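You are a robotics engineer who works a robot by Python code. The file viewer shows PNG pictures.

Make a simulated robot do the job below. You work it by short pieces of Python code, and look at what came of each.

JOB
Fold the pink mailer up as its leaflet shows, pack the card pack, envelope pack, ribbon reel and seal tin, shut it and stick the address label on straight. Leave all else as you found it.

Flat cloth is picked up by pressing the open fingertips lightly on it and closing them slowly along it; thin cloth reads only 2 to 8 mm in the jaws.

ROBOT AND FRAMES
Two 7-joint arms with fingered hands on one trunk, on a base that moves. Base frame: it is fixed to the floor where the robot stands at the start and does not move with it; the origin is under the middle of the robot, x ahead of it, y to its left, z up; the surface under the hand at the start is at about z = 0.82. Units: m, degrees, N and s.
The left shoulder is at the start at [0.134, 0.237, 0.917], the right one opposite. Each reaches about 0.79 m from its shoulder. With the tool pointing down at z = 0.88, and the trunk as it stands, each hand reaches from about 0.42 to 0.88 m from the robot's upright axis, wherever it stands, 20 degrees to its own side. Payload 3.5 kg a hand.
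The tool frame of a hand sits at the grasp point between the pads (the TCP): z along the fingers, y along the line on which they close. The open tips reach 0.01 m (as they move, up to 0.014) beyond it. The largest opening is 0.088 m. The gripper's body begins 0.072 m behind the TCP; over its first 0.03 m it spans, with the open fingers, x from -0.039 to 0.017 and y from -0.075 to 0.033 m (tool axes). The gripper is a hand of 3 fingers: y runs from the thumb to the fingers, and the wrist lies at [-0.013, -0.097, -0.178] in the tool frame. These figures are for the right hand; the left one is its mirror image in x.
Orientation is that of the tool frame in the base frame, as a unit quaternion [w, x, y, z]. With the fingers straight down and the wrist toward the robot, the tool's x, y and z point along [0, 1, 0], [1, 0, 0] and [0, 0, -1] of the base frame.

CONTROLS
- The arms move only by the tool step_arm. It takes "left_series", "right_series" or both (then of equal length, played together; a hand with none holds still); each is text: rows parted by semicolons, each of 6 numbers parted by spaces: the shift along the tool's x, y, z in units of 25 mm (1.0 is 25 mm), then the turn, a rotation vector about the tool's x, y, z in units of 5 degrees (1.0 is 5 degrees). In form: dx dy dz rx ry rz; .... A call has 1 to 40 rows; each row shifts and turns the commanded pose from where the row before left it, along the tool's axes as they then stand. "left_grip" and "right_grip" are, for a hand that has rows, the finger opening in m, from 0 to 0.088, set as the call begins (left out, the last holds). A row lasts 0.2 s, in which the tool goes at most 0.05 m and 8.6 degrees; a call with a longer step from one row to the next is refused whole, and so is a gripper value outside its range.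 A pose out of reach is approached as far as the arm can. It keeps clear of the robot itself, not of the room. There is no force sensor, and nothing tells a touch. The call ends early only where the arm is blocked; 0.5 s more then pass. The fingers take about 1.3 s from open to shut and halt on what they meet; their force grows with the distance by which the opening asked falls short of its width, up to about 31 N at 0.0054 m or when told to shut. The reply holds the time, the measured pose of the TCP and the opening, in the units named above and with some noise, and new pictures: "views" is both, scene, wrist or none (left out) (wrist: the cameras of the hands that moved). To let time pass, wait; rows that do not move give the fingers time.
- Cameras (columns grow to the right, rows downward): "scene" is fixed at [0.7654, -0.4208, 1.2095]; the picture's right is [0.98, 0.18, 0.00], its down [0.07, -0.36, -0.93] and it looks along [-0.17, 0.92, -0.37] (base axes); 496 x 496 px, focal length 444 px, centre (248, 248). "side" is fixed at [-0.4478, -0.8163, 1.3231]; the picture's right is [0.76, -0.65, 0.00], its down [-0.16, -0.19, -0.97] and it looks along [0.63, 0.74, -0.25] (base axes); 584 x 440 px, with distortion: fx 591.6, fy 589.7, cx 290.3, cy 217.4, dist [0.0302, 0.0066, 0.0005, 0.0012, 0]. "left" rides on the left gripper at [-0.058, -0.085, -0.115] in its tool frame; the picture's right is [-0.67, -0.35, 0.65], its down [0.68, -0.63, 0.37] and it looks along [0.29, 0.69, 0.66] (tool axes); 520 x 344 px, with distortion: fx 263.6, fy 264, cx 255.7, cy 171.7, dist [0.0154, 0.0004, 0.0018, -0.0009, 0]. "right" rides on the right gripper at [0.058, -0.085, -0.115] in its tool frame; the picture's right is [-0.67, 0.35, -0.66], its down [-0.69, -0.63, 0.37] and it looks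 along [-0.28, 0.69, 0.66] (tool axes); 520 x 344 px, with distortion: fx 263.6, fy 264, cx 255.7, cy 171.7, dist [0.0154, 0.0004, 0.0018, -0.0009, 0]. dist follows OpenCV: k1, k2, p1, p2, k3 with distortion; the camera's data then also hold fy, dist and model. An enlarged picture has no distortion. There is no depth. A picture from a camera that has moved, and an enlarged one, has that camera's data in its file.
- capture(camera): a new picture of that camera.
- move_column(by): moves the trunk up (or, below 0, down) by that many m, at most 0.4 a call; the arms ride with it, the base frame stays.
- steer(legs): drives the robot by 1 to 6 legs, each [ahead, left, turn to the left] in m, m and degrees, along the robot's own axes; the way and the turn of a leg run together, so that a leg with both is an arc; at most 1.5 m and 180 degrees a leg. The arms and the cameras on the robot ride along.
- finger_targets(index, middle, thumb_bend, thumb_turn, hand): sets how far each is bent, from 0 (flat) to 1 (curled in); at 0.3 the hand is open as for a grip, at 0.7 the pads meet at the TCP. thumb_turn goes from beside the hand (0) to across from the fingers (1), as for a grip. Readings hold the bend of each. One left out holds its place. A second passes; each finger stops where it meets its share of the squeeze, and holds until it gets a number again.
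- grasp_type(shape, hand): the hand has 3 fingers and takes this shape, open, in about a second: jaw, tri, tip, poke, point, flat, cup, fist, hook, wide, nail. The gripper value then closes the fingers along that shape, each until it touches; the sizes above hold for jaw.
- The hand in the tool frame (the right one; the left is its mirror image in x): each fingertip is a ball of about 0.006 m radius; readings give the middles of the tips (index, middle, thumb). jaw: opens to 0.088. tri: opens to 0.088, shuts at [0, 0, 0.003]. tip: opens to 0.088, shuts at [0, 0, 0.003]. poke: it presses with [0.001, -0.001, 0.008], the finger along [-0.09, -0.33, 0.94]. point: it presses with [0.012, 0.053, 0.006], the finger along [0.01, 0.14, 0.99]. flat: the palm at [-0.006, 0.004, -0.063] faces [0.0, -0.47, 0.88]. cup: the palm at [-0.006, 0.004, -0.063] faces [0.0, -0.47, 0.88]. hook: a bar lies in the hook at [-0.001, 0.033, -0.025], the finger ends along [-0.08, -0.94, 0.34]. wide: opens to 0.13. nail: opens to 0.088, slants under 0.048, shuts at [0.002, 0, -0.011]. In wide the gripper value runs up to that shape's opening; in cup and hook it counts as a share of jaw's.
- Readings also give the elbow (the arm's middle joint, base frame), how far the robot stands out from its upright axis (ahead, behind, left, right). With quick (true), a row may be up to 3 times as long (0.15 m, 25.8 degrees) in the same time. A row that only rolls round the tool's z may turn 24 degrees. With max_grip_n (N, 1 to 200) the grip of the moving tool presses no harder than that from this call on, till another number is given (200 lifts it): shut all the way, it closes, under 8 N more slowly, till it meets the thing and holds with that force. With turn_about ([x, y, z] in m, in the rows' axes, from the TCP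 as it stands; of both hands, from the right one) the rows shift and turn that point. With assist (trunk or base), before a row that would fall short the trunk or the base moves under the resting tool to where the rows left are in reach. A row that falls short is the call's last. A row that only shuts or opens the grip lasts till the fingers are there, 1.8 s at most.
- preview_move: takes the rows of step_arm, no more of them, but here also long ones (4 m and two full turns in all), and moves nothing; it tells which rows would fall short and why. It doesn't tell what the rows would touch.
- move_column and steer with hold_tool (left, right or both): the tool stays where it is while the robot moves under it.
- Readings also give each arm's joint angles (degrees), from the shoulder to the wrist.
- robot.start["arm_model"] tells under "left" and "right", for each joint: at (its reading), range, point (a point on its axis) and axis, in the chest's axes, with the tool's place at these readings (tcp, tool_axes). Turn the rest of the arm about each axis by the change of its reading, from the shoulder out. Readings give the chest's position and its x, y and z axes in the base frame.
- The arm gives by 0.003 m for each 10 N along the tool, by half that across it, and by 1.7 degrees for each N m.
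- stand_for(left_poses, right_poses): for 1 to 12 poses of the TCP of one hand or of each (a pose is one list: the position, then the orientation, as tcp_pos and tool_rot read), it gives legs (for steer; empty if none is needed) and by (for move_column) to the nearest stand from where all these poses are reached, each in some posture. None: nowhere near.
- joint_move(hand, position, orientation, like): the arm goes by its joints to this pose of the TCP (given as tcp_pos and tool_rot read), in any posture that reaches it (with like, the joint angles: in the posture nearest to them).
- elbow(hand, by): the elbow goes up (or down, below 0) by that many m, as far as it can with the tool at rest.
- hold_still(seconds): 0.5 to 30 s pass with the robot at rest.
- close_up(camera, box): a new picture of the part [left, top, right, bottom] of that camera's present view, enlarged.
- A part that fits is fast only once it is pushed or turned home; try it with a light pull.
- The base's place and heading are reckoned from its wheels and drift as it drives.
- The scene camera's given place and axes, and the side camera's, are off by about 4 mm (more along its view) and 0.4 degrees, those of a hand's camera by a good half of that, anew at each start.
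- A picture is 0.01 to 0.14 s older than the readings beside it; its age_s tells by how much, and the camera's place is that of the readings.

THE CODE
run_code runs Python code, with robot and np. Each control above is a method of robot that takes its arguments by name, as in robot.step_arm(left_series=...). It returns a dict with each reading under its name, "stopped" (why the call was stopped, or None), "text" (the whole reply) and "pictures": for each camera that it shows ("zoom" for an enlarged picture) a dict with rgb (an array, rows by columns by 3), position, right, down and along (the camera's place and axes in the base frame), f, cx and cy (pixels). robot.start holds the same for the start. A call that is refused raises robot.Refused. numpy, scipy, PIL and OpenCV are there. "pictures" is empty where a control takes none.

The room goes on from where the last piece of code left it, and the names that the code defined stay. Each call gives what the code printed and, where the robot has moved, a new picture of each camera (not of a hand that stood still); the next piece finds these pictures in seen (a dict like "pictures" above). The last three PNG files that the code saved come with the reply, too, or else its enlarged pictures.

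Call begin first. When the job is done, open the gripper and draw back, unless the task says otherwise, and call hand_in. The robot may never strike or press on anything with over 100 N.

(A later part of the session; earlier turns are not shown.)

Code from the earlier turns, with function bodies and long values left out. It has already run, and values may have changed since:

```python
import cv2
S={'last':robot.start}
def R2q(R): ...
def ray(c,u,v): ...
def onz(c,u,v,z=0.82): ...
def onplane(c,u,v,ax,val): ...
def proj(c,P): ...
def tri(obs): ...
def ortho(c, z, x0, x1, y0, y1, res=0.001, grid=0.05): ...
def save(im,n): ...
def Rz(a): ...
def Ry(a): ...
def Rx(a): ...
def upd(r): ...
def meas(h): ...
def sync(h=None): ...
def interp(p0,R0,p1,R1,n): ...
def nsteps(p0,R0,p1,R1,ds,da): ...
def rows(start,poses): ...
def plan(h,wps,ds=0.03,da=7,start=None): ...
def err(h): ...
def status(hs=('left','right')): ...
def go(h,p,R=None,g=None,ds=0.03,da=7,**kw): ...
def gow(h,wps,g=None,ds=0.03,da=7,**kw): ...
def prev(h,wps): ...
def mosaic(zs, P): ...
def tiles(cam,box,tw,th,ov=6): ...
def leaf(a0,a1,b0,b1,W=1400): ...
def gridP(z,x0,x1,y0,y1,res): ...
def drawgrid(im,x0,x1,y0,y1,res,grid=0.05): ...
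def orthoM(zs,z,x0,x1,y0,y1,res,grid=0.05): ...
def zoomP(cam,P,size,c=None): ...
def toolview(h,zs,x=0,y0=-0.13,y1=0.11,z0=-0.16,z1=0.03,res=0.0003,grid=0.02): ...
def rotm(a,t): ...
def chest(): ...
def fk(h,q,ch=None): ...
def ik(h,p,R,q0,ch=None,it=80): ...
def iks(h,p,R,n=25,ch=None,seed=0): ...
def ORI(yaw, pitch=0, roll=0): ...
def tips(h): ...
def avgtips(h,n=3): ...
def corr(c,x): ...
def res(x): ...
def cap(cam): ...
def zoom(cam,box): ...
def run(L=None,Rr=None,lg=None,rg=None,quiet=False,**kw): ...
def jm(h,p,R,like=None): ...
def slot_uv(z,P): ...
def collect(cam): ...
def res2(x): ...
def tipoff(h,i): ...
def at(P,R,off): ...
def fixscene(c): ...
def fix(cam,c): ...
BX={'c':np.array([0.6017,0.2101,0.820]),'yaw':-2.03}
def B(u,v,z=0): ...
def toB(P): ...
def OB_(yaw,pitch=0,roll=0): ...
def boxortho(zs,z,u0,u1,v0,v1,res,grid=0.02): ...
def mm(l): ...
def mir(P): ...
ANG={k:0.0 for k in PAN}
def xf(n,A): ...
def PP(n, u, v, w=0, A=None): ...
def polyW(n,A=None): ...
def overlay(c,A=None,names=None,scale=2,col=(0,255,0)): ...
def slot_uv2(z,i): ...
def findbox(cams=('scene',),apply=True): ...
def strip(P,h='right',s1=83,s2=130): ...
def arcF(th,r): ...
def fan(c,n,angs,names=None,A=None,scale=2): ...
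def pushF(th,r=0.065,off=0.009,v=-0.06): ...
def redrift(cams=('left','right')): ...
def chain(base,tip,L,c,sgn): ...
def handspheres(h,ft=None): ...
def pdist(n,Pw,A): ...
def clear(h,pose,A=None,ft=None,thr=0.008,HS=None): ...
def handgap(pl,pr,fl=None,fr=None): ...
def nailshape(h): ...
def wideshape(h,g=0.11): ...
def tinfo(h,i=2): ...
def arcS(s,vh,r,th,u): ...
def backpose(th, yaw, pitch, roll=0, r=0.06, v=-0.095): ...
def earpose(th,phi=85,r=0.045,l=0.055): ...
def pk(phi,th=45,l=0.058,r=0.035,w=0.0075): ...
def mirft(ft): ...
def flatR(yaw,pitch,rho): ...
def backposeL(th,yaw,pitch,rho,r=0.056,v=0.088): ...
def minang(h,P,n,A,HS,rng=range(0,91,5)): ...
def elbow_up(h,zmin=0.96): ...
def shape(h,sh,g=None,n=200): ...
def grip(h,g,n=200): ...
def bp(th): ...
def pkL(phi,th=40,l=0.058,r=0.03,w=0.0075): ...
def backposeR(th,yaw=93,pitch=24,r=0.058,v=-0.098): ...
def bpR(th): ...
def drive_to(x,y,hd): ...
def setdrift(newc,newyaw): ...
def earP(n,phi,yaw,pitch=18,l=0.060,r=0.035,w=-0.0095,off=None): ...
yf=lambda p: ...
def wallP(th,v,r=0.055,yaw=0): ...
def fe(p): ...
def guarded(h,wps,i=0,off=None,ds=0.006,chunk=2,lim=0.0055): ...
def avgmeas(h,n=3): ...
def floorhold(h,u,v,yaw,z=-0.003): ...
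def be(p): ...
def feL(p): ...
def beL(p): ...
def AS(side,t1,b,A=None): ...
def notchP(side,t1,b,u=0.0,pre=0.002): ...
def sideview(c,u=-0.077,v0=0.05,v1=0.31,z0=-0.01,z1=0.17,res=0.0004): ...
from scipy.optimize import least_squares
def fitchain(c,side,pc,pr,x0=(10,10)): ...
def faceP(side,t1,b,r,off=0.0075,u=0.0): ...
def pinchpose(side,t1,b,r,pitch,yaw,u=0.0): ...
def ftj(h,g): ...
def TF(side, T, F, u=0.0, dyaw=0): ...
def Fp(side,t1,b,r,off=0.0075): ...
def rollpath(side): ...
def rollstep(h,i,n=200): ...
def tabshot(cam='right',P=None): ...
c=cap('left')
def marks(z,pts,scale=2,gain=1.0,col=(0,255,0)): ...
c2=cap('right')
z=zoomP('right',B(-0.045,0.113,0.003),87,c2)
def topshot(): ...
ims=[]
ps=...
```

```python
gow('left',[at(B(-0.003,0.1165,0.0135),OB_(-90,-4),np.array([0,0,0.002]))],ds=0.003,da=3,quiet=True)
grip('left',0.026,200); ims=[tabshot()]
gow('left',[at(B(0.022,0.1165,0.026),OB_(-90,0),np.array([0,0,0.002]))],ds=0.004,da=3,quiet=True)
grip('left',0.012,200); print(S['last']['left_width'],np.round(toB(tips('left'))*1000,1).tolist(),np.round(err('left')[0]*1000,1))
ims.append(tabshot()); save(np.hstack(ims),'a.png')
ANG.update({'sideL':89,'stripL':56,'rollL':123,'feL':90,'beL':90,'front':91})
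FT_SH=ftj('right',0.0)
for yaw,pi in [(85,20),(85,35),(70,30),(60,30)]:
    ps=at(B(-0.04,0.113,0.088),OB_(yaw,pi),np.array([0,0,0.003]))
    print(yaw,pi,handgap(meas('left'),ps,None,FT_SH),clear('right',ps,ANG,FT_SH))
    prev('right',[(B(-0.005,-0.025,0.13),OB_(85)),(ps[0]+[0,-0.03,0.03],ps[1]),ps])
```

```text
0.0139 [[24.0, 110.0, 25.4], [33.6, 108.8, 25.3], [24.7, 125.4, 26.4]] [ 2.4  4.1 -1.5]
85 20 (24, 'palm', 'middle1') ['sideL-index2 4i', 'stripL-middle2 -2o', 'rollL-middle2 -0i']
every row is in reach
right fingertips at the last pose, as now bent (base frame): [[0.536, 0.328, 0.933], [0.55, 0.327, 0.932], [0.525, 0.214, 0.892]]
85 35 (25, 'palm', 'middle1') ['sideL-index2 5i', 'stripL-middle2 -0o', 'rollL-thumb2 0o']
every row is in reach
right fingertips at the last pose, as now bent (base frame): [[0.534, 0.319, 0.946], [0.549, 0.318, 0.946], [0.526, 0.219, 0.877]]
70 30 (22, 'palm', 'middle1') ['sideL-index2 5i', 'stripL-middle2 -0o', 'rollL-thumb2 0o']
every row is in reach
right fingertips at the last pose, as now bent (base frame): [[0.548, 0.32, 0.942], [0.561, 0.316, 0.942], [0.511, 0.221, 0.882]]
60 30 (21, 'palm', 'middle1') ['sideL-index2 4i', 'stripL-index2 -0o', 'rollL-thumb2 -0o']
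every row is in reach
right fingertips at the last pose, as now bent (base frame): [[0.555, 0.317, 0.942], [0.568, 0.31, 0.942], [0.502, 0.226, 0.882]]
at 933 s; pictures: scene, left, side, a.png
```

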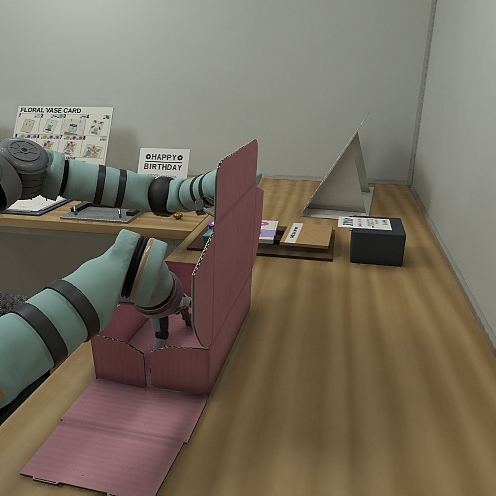

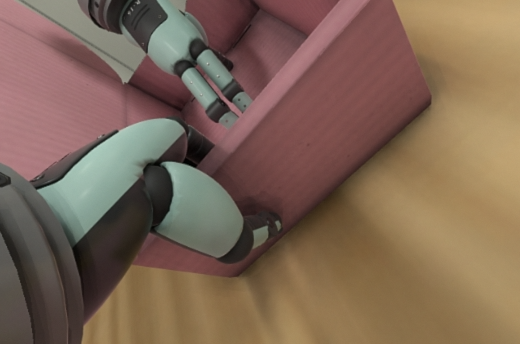

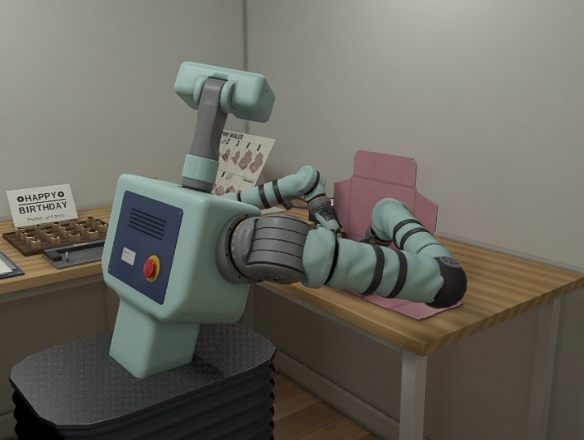

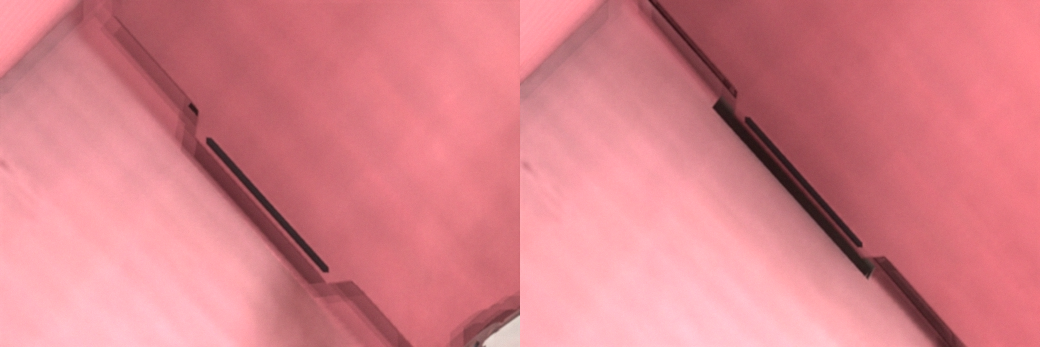

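```python
gow('right',[(B(-0.005,-0.025,0.03),OB_(85)),(B(-0.02,-0.01,0.13),OB_(85))],quiet=True)
shape('right','fist'); FT_FIST=S['last']['right_fingertips']; print(FT_FIST)
C,r,nm=handspheres('right')
for pi in (0,10,20,30):
    Pw=C@OB_(85,pi).T; low=Pw[:,2]-r; i=np.argsort(low)[:5]; print(pi,[(nm[k],np.round(C[k]*1000).tolist(),round(low[k]*1000,1)) for k in i])
c=cap('left'); save(overlay(c,ANG,['base','sideL','front']),'a.png')
```

```text
[[0.0052, -0.005, -0.0491], [-0.0081, -0.005, -0.0481], [0.0163, 0.0152, -0.0159]]
0 [('thumb2', [16.0, 15.0, -16.0], np.float64(9.4)), ('thumb2', [16.0, 12.0, -16.0], np.float64(10.0)), ('thumb2', [15.0, 8.0, -17.0], np.float64(10.5)), ('thumb2', [15.0, 4.0, -18.0], np.float64(11.1)), ('thumb1', [14.0, -3.0, -19.0], np.float64(11.5))]
10 [('thumb1', [14.0, -3.0, -19.0], np.float64(10.7)), ('thumb2', [14.0, -3.0, -19.0], np.float64(11.4)), ('thumb2', [14.0, 0.0, -18.0], np.float64(11.5)), ('thumb2', [15.0, 4.0, -18.0], np.float64(11.5)), ('thumb2', [15.0, 8.0, -17.0], np.float64(11.6))]
20 [('thumb1', [14.0, -3.0, -19.0], np.float64(9.3)), ('thumb2', [14.0, -3.0, -19.0], np.float64(10.0)), ('thumb2', [14.0, 0.0, -18.0], np.float64(10.7)), ('thumb2', [15.0, 4.0, -18.0], np.float64(11.4)), ('thumb2', [15.0, 8.0, -17.0], np.float64(12.2))]
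30 [('thumb1', [14.0, -3.0, -19.0], np.float64(7.4)), ('thumb2', [14.0, -3.0, -19.0], np.float64(8.1)), ('thumb2', [14.0, 0.0, -18.0], np.float64(9.4)), ('thumb1', [13.0, -7.0, -23.0], np.float64(9.6)), ('thumb2', [15.0, 4.0, -18.0], np.float64(10.8))]
at 938 s; pictures: scene, right, side, a.png
```

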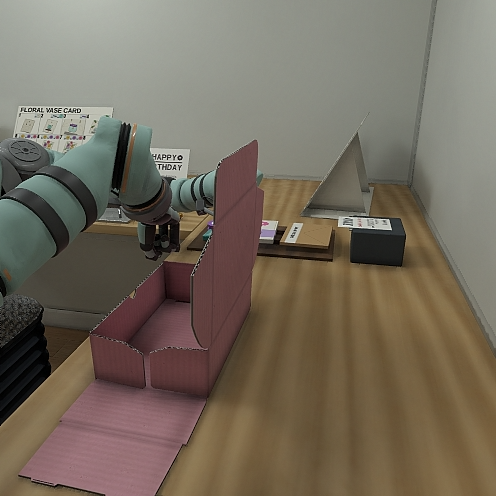

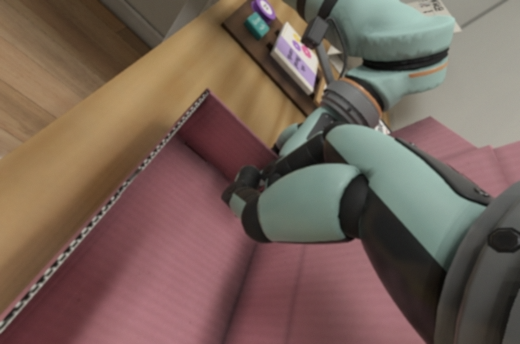

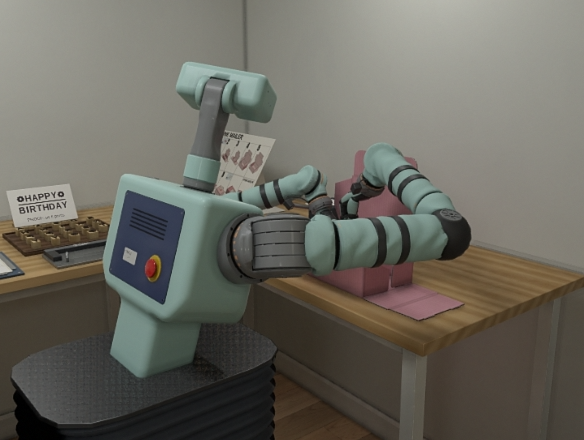

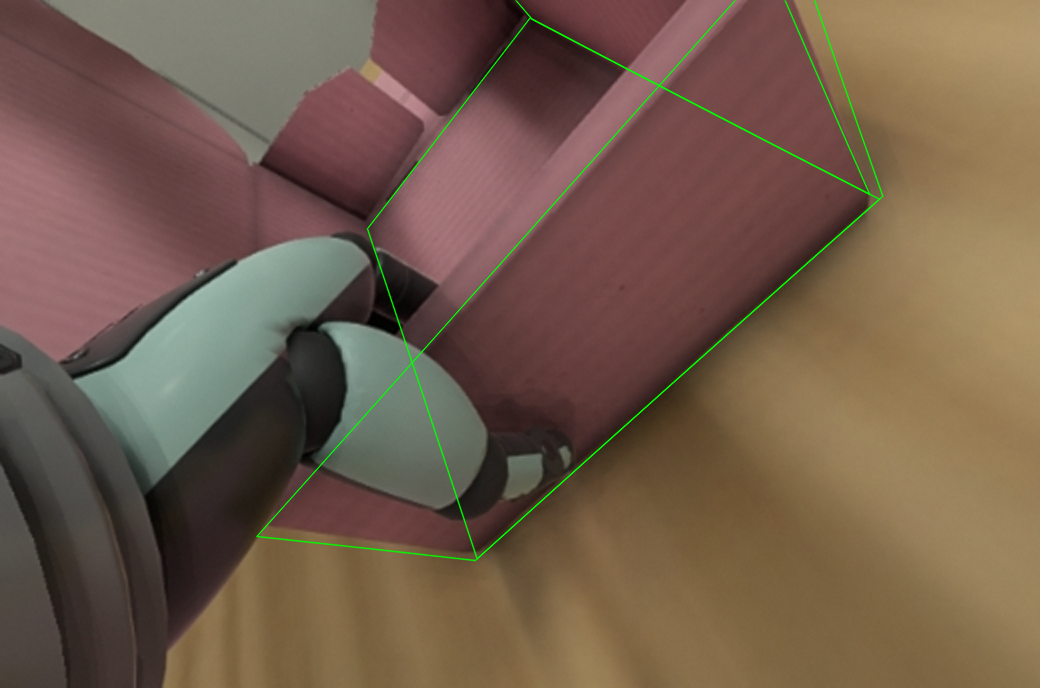

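```python
from scipy.ndimage import map_coordinates, gaussian_filter
def pinkness(rgb):
    f=rgb.astype(float)+4; return gaussian_filter(np.log(f[...,2]/f[...,1])+0.5*np.log(f[...,0]/f[...,1]),0.8)
def edgefit(obs,apply=False,rng=(10,5,3),verbose=True):
    # obs: list of (camera, [(P0,P1,Pin)]) box-frame silhouette segments, Pin a box point on the pink side
    x=np.zeros(3)
    def Wd(P,x): return BX['c']+np.r_[x[:2],0]+np.atleast_2d(P)@Rz(BX['yaw']+x[2]).T
    pk=[pinkness(c['rgb']) for c,_ in obs]
    for R_ in rng:
        M=[]
        for (c,segs),im in zip(obs,pk):
            H,Wi=im.shape
            for P0,P1,Pin in segs:
                P0=np.array(P0,float);P1=np.array(P1,float)
                for t in np.linspace(0.06,0.94,14):
                    P=P0+(P1-P0)*t
                    if (Wd(P,x)[0]-c['position'])@c['along']<0.03: continue
                    a=proj(c,Wd(P,x))[0]; b=proj(c,Wd(P+(P1-P0)*0.01,x))[0]; d=(b-a)/np.linalg.norm(b-a); n=np.array([-d[1],d[0]])
                    if (proj(c,Wd(np.array(Pin,float),x))[0]-a)@n<0: n=-n
                    s=np.arange(-R_-2,R_+2.01,0.25); q=a+s[:,None]*n
                    if q.min()<1 or q[:,0].max()>Wi-2 or q[:,1].max()>H-2: continue
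                    v=map_coordinates(im,[q[:,1],q[:,0]],order=1); g=v[8:]-v[:-8]; k=g.argmax()
                    if g[k]<0.12 or k in (0,len(g)-1): continue
                    M.append((c,P,a+s[k+4]*n,n,np.linalg.norm(Wd(P,x)[0]-c['position'])/c['f']))
        f=lambda x:np.array([(proj(c,Wd(P,x))[0]-q)@n*w*1000 for c,P,q,n,w in M]+[x[0]*20,x[1]*20,x[2]*0.05])
        r=least_squares(f,x,loss='soft_l1',f_scale=0.7,x_scale=[0.001,0.001,0.5]); x=r.x
    if verbose: print('edgefit n',len(M),'shift mm',np.round(x[:2]*1000,1),'dyaw',round(x[2],2),'med res',round(np.median(np.abs(r.fun)),2))
    if apply: BX['c']=BX['c']+np.r_[x[:2],0]; BX['yaw']+=x[2]; print(BX)
    return x
c=cap('left'); cs=cap('scene')
SEG_LW=[((-0.081,0.1215,0.0008),(0.081,0.1215,0.0008),(0,0.1215,0.04)),((-0.081,0.1215,0.003),(-0.081,0.1215,0.075),(0,0.1215,0.04)),((0.081,0.1215,0.003),(0.081,0.1215,0.075),(0,0.1215,0.04))]
SEG_RF=[((-0.081,-0.125,0.003),(-0.081,-0.195,0.003),(0,-0.16,0)),((0.081,-0.125,0.0005),(0.081,-0.195,0.0005),(0,-0.16,0)),((-0.077,-0.205,0.003),(-0.074,-0.276,0.003),(0,-0.24,0)),((0.077,-0.205,0.0005),(0.074,-0.276,0.0005),(0,-0.24,0)),((0.0815,-0.115,0.0008),(0.0815,0.115,0.0008),(0.0815,0,0.04))]
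edgefit([(c,SEG_LW)]); edgefit([(cs,SEG_RF)]); edgefit([(c,SEG_LW),(cs,SEG_RF)],apply=True)
t=toB(tips('left')); print(t*1000)
oF=np.array([0.015,0.005,-0.0115]); RF=OB_(85,10)
ps=at(B(-0.042,0.114,0.082),RF,oF); print(handgap(meas('left'),ps),clear('right',ps,ANG))
gow('right',[at(B(-0.042,0.10,0.125),RF,oF),at(B(-0.042,0.114,0.092),RF,oF)],ds=0.015)
save(overlay(cap('left'),ANG,['base','sideL','front']),'a.png')
```

```text
edgefit n 40 shift mm [ 0.  -4.1] dyaw -0.5 med res 0.12
edgefit n 62 shift mm [ -2.2 -10.1] dyaw 0.04 med res 0.26
edgefit n 105 shift mm [-0.2 -4.2] dyaw -0.44 med res 0.34
{'c': array([0.5663, 0.1538, 0.82  ]), 'yaw': np.float64(-3.362035107610719)}
[[ 20.4585 109.8636  22.7402]
 [ 34.1599 110.6017  22.2231]
 [ 25.2953 130.3738  24.1136]]
(13, 'palm', 'middle0') ['feL-thumb2 8o', 'sideL-thumb2 1o', 'stripL-thumb2 -4o', 'rollL-thumb2 -3i']
right p [0.5469 0.266  0.8972] err mm [ 1.4  1.  -2.6] deg [-0.4 -0.3  0. ] w 0.0001 q [89.6, 32.3, -52.1, 95.7, 102.1, -71.7, 14.8] elb [0.4464, -0.1234, 0.9776]
clock 941.5 trunk [-0.12, 0.335] base [0.0307, 0.1607, 0.1]
at 942 s; pictures: scene, right, side, a.png
```

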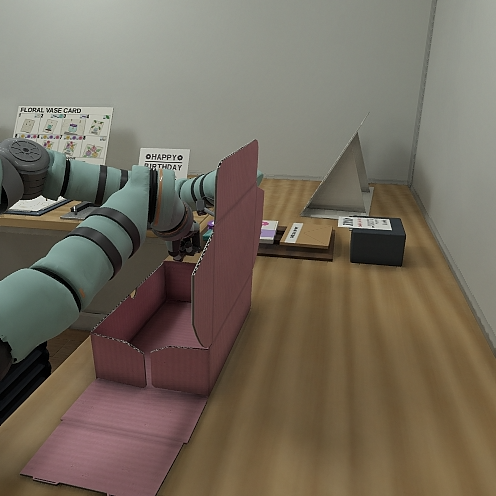

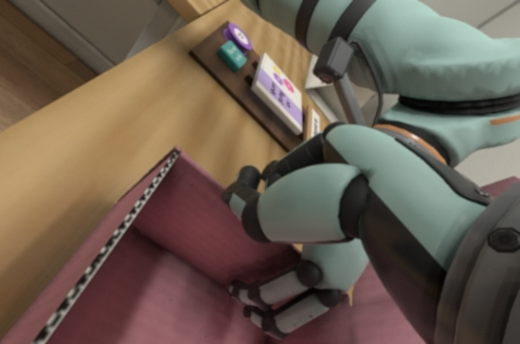

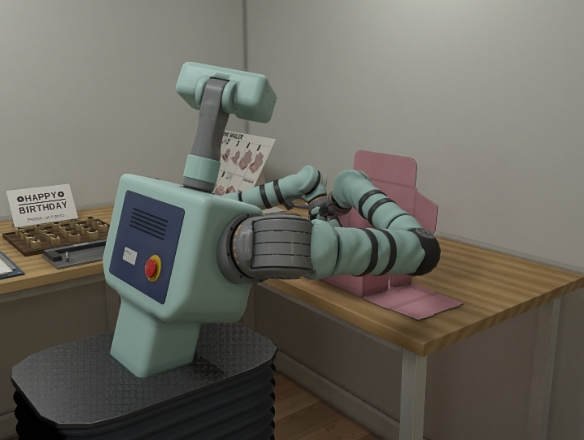

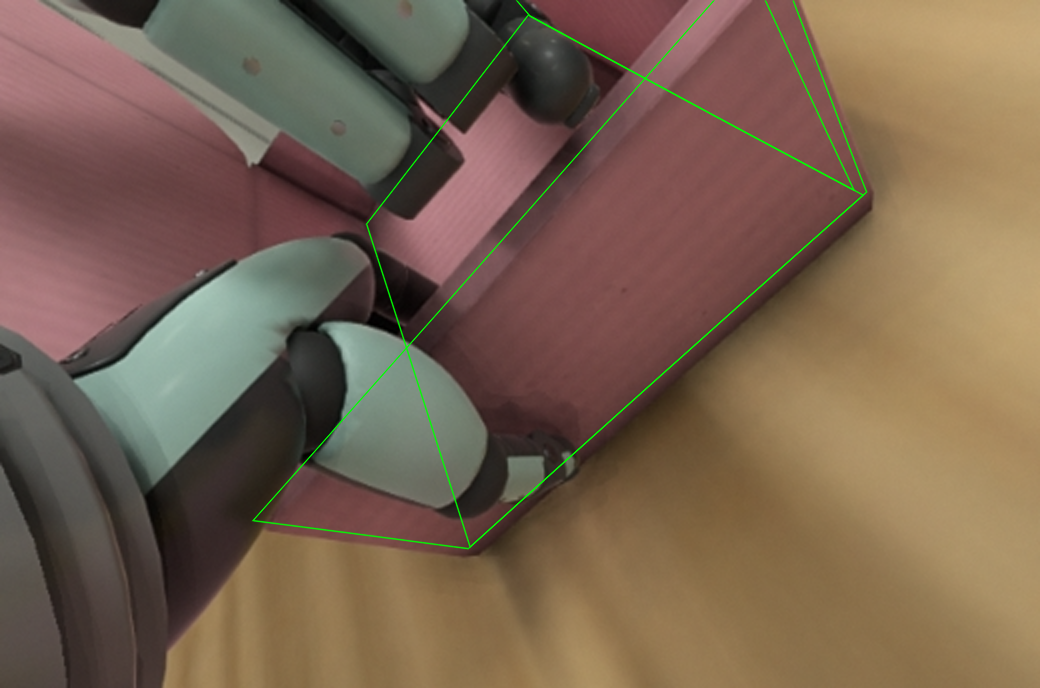

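```python
ims=[tabshot()]
for zt in (0.084,0.081,0.078,0.075,0.072):
    gow('right',[at(B(-0.042,0.115,zt),RF,oF)],ds=0.002,quiet=True); print(zt,np.round(err('right')[0]*1000,1),S['last']['right_fingertips'][2],np.round(toB(tips('right')[2])*1000,1),np.round(err('left')[0]*1000,1))
    ims.append(tabshot())
    if err('right')[0][2]>0.006: break
while len(ims)<6: ims.append(ims[-1]*0)
save(np.vstack([np.hstack(ims[:2]),np.hstack(ims[2:4]),np.hstack(ims[4:])]),'a.png')
c=cap('left'); z=zoomP('left',B(-0.042,0.117,0.078),160,c); save(z['rgb'],'b.png')
```

```text
0.084 [ 1.2  0.5 -1.7] [0.0163, 0.0152, -0.0159] [-41.5 125.   88.2] [ 4.6  1.9 -2.2]
0.081 [ 0.4 -0.4 -0.3] [0.0174, 0.0167, -0.0171] [-43.2 125.4  88.1] [ 4.4  1.5 -2.1]
0.078 [ 0.5 -0.6  1.2] [0.0162, 0.0165, -0.0187] [-41.9 124.5  88.3] [ 4.3  1.4 -2. ]
0.075 [0.1 0.6 4.7] [0.0162, 0.0165, -0.0187] [-42.3 125.6  88.8] [ 2.3  1.2 -1.9]
0.072 [-0.7 -0.   6.4] [0.0162, 0.0165, -0.0187] [-43.1 124.9  87.6] [ 2.1  1.2 -1.8]
at 946 s; pictures: scene, right, side, a.png, b.png
```

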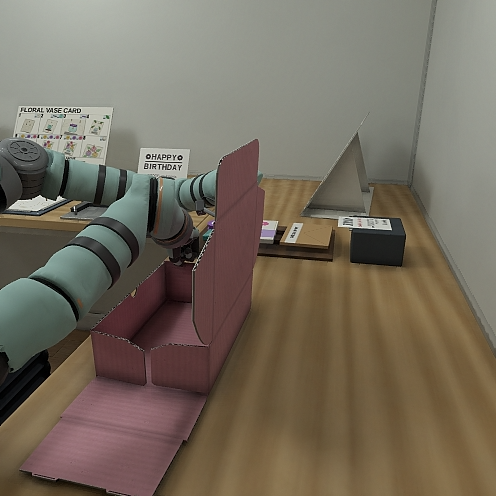

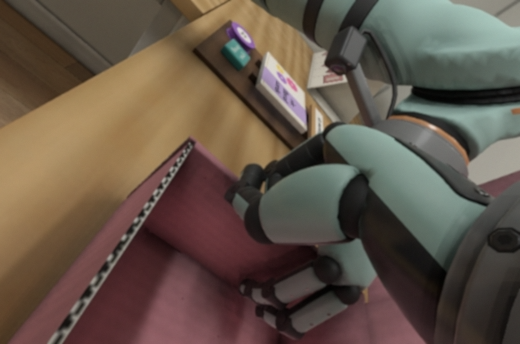

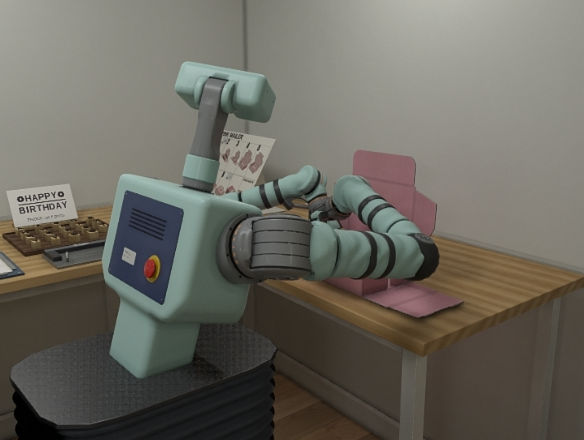

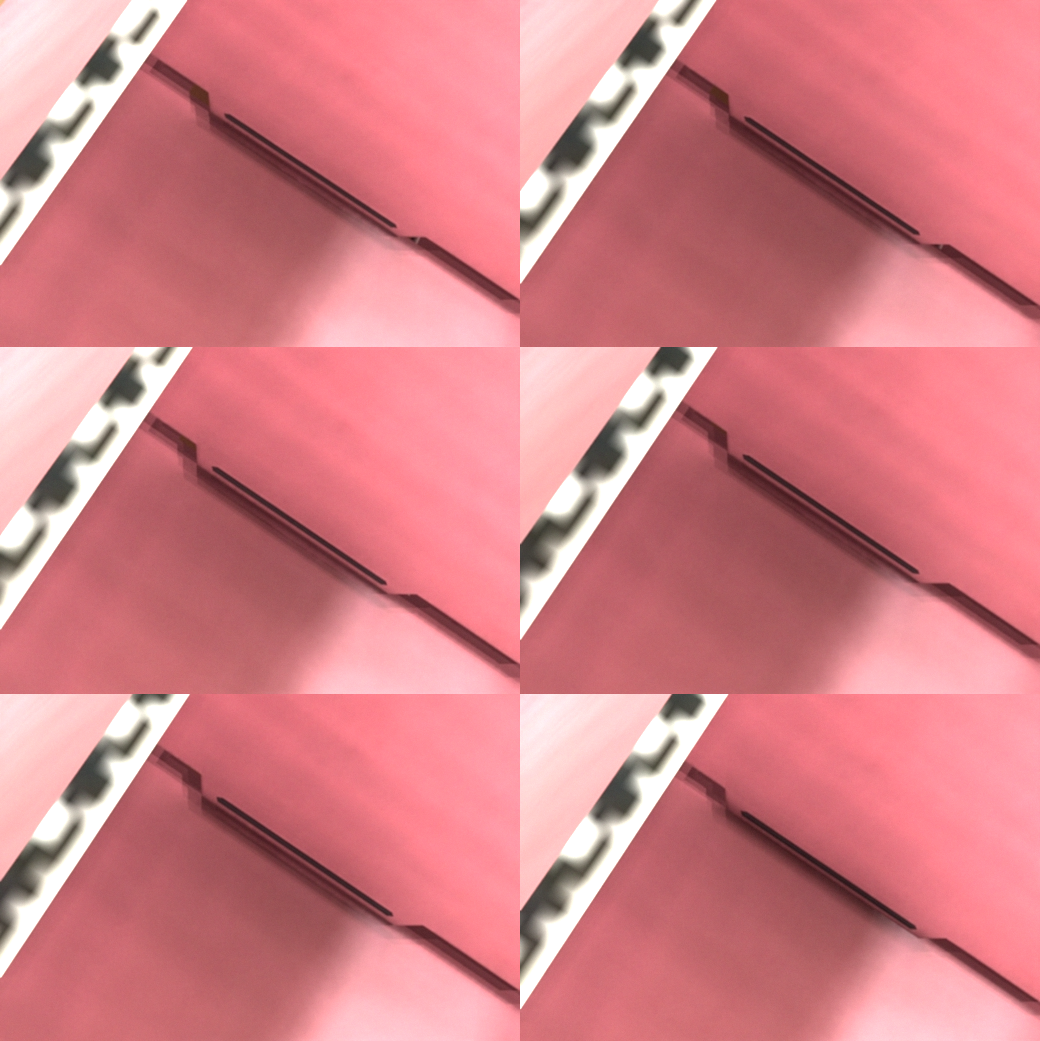

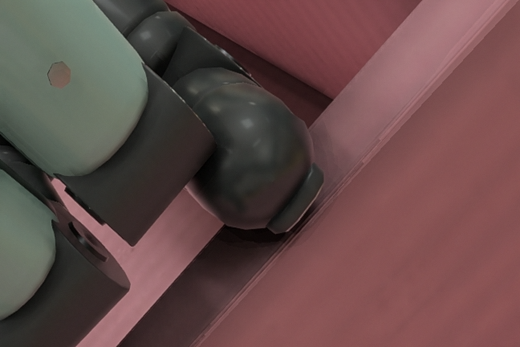

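```python
ims=[]
for g in (0.008,0.0):
    grip('left',g,200); upd(robot.hold_still(seconds=0.5)); print(g,S['last']['left_width'],np.round(toB(tips('left'))*1000,1).tolist(),np.round(err('right')[0]*1000,1),np.round(toB(tips('right')[2])*1000,1))
    ims.append(tabshot())
save(np.hstack(ims),'a.png')
```

```text
0.008 0.0094 [[18.0, 111.3, 23.2], [31.8, 110.9, 22.8], [22.9, 130.2, 24.1]] [0.7 0.2 8. ] [-40.5 125.   86. ]
0.0 0.0073 [[20.7, 113.1, 23.2], [34.8, 112.6, 24.0], [25.4, 129.0, 23.1]] [0.7 0.3 8.3] [-41.9 123.3  86.5]
at 949 s; pictures: scene, side, a.png
```

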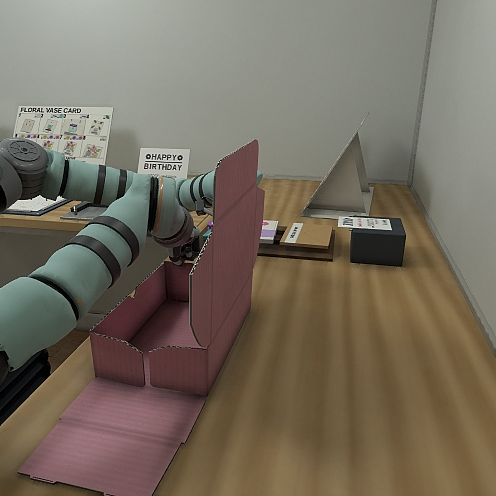

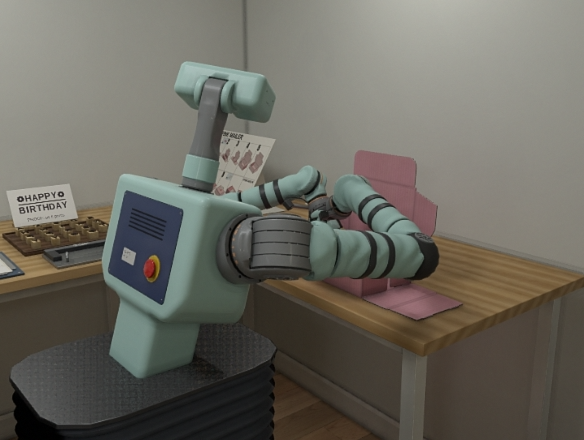

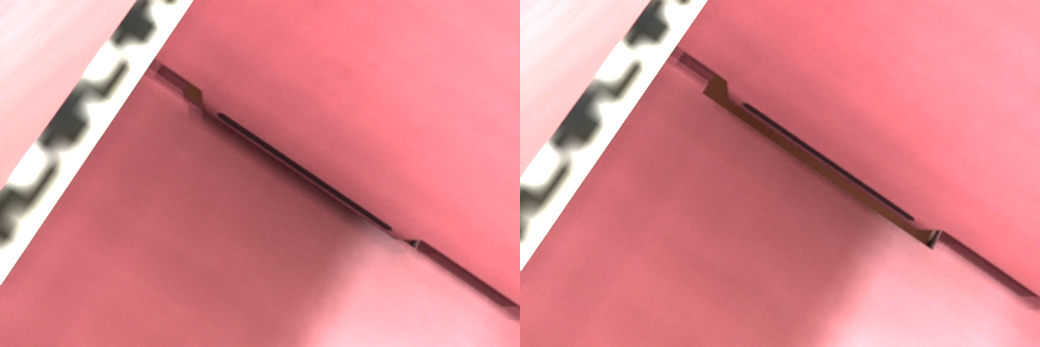

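```python
gow('right',[at(B(-0.042,0.115,0.070),RF,oF)],ds=0.002,quiet=True)
ims=[tabshot()]
for g in (0.007,0.011,0.016):
    grip('left',g,200); upd(robot.hold_still(seconds=0.5)); print(g,S['last']['left_width'],np.round(toB(tips('left'))*1000,1).tolist(),np.round(err('right')[0]*1000,1),np.round(toB(tips('right')[2])*1000,1))
    ims.append(tabshot())
save(np.vstack([np.hstack(ims[:2]),np.hstack(ims[2:])]),'a.png')
```

```text
0.007 0.0102 [[20.1, 111.6, 25.0], [34.3, 110.9, 23.5], [24.9, 130.9, 24.5]] [0.4 0.6 8.9] [-41.5 125.2  86.1]
0.011 0.0105 [[19.4, 110.5, 23.4], [34.9, 109.3, 24.1], [25.2, 131.5, 24.7]] [0.4 0.6 9. ] [-41.7 124.3  86.4]
0.016 0.0173 [[18.7, 109.0, 23.5], [33.6, 107.9, 23.9], [24.8, 135.0, 24.6]] [0.2 0.9 9.5] [-41.9 124.6  86.9]
at 953 s; pictures: scene, left, side, a.png
```

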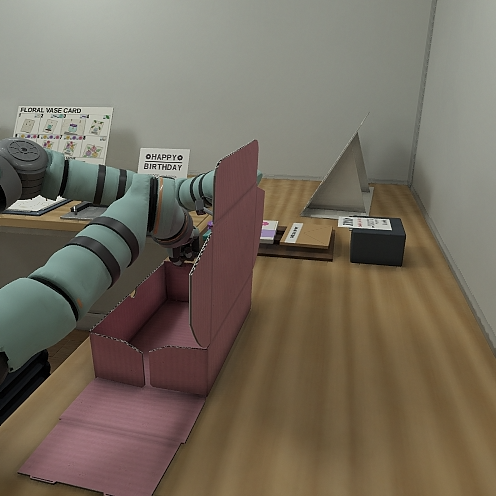

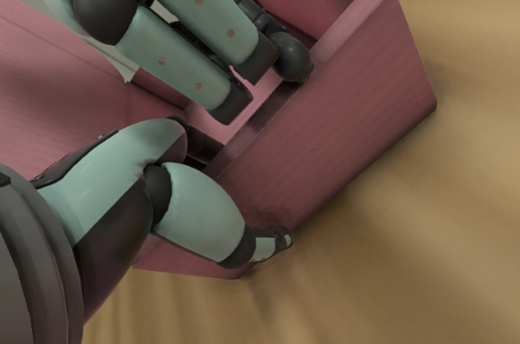

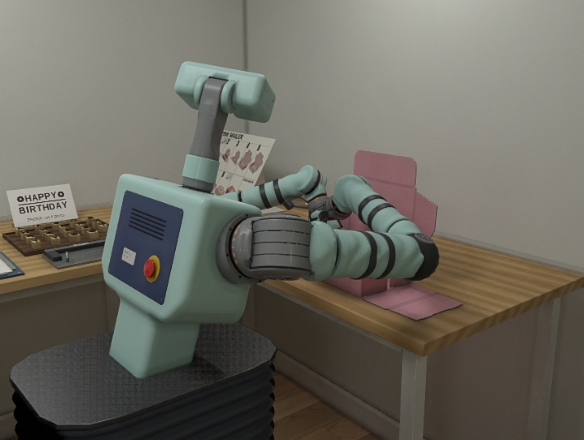

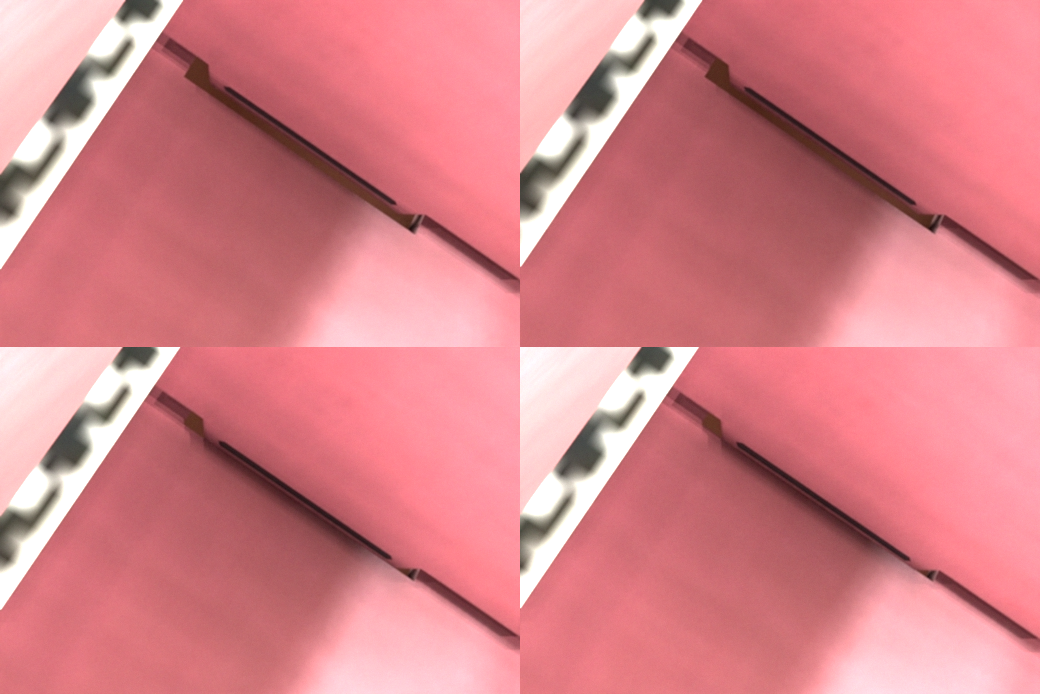

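```python
grip('left',0.03,200); print(S['last']['left_width'],np.round(toB(tips('left'))*1000,1).tolist())
ims=[tabshot()]
for zt in (0.076,0.082,0.090):
    gow('right',[at(B(-0.042,0.115,zt),RF,oF)],ds=0.002,quiet=True); print(zt,np.round(err('right')[0]*1000,1),np.round(toB(tips('right')[2])*1000,1))
    ims.append(tabshot())
save(np.vstack([np.hstack(ims[:2]),np.hstack(ims[2:])]),'a.png')
```

```text
0.0302 [[20.1, 101.2, 23.5], [33.4, 100.5, 24.4], [24.9, 142.9, 24.8]]
0.076 [-0.   2.2  5.4] [-42.4 125.   85.8]
0.082 [-0.4  1.2  1. ] [-42.5 123.2  85.9]
0.09 [ 0.9 -0.6 -1.7] [-41.8 122.7  92.7]
at 957 s; pictures: scene, right, left, side, a.png
```

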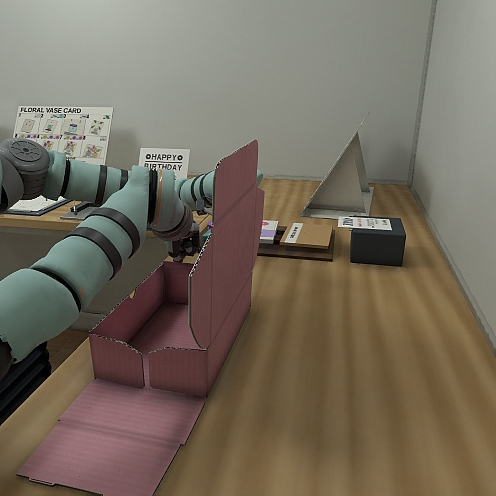

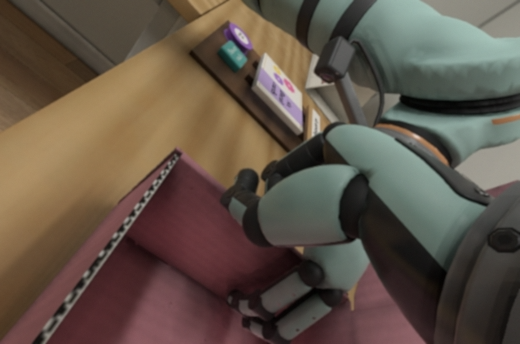

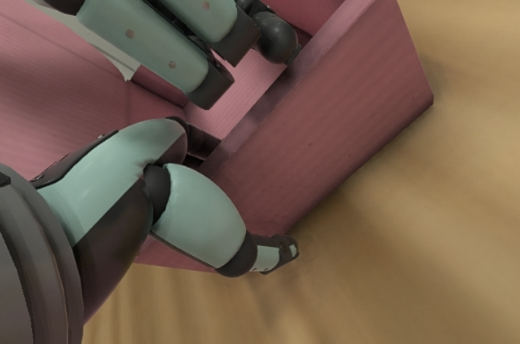

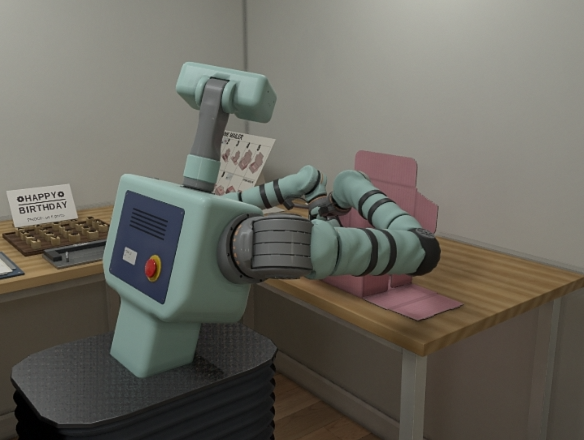

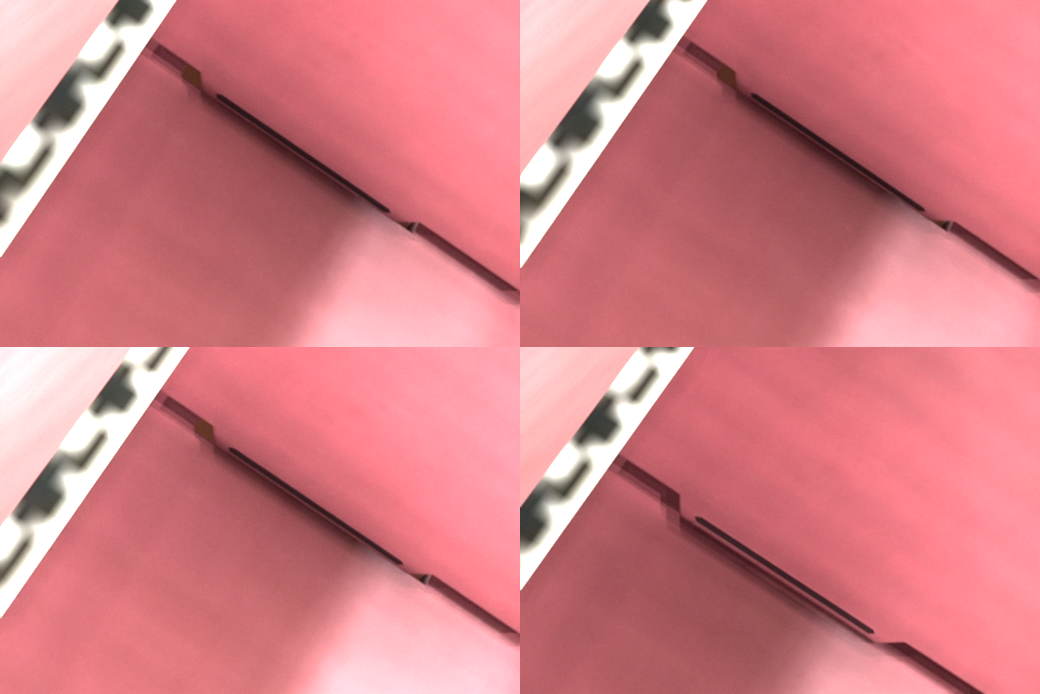

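```python
grip('left',0.007,200); print(S['last']['left_width'],np.round(toB(tips('left'))*1000,1).tolist())
gow('right',[at(B(-0.075,0.135,0.115),RF,oF)],ds=0.01,quiet=True)
print(handgap(meas('left'),meas('right')))
upd(robot.hold_still(seconds=0.5))
c2=cap('right'); print(toB(c2['position']))
z=zoomP('right',B(-0.077,0.117,0.078),87,c2); zR=z
save(marks(z,[np.array([B(-0.0765,v,zz) for v,zz in [(0.1215,0.06),(0.1215,0.0795),(0.1125,0.0795),(0.1125,0.06)]])],gain=1.3),'a.png')
save(tabshot(),'b.png')
```

```text
0.0117 [[18.2, 114.4, 24.3], [33.2, 113.0, 23.6], [23.1, 130.1, 26.0]]
(41, 'flange', 'middle0')
[-0.1255  0.0363  0.2001]
at 961 s; pictures: scene, right, left, side, a.png, b.png
```

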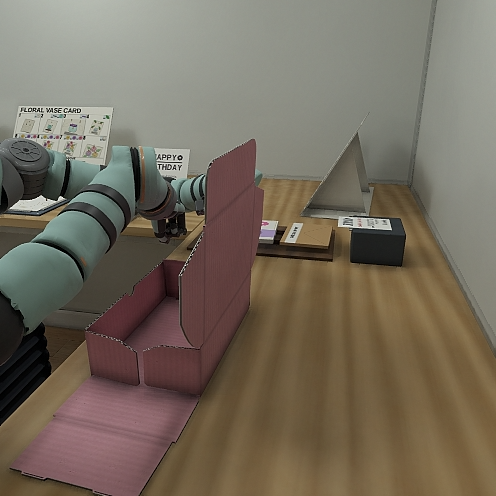

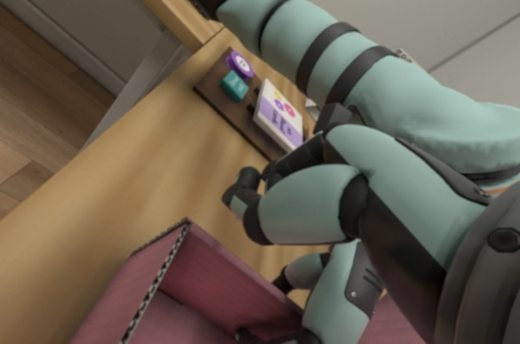

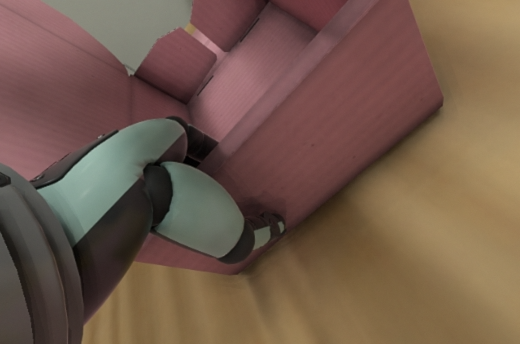

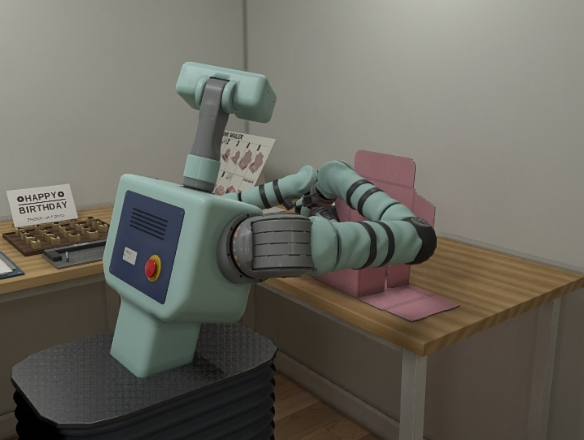

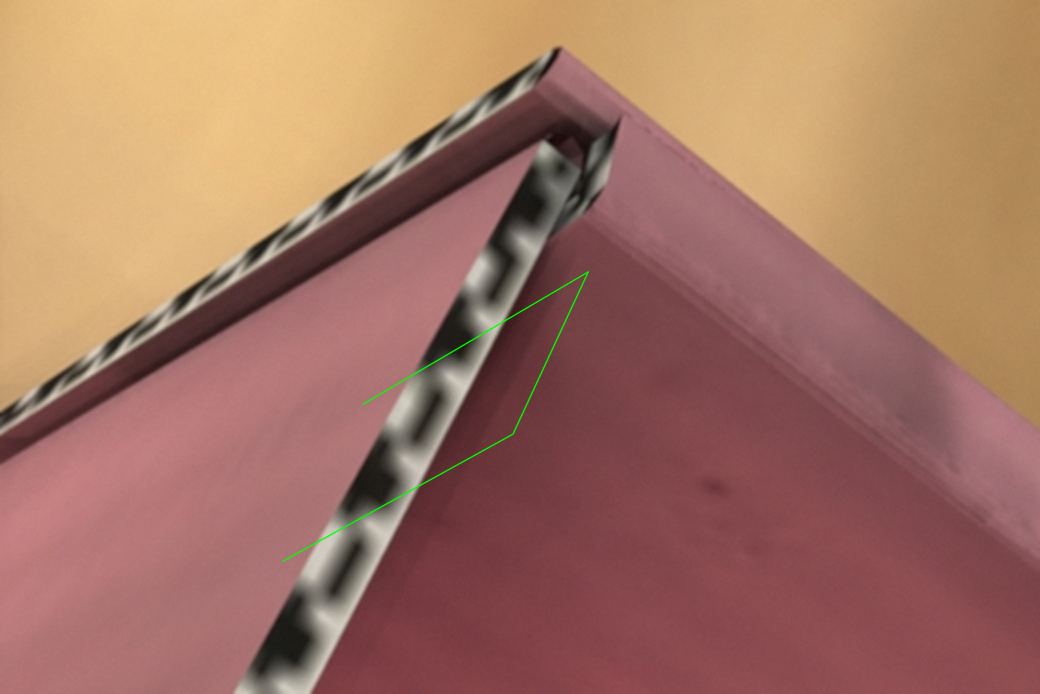

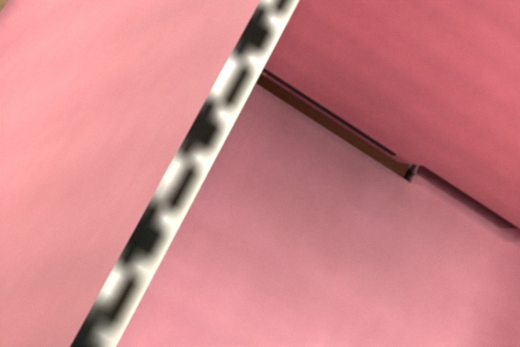

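```python
c=cap('left'); cs=cap('scene')
BX['yaw']-=3; BX['c']=BX['c']+[-0.005,0,0]
edgefit([(c,SEG_LW)],rng=(14,8,4,3)); edgefit([(cs,SEG_RF)],rng=(14,8,4,3)); edgefit([(c,SEG_LW),(cs,SEG_RF)],apply=True,rng=(14,8,4,3))
save(overlay(cs),'a.png'); save(overlay(c,ANG,['base','sideL','front']),'b.png'); save(overlay(cap('right'),ANG,['base','sideL','front']),'c.png')
print(toB(tips('left'))*1000)
```

```text
edgefit n 41 shift mm [1.1 4.6] dyaw 1.37 med res 0.15
edgefit n 68 shift mm [-2.5  5.1] dyaw 1.54 med res 0.35
edgefit n 109 shift mm [0.2 4.8] dyaw 0.8 med res 0.38
{'c': array([0.5615, 0.1586, 0.82  ]), 'yaw': np.float64(-5.558237660287568)}
[[ 20.8622 110.849   24.3587]
 [ 34.0089 109.9876  24.3334]
 [ 23.6071 126.6718  25.8128]]
at 961 s; pictures: a.png, b.png, c.png
```

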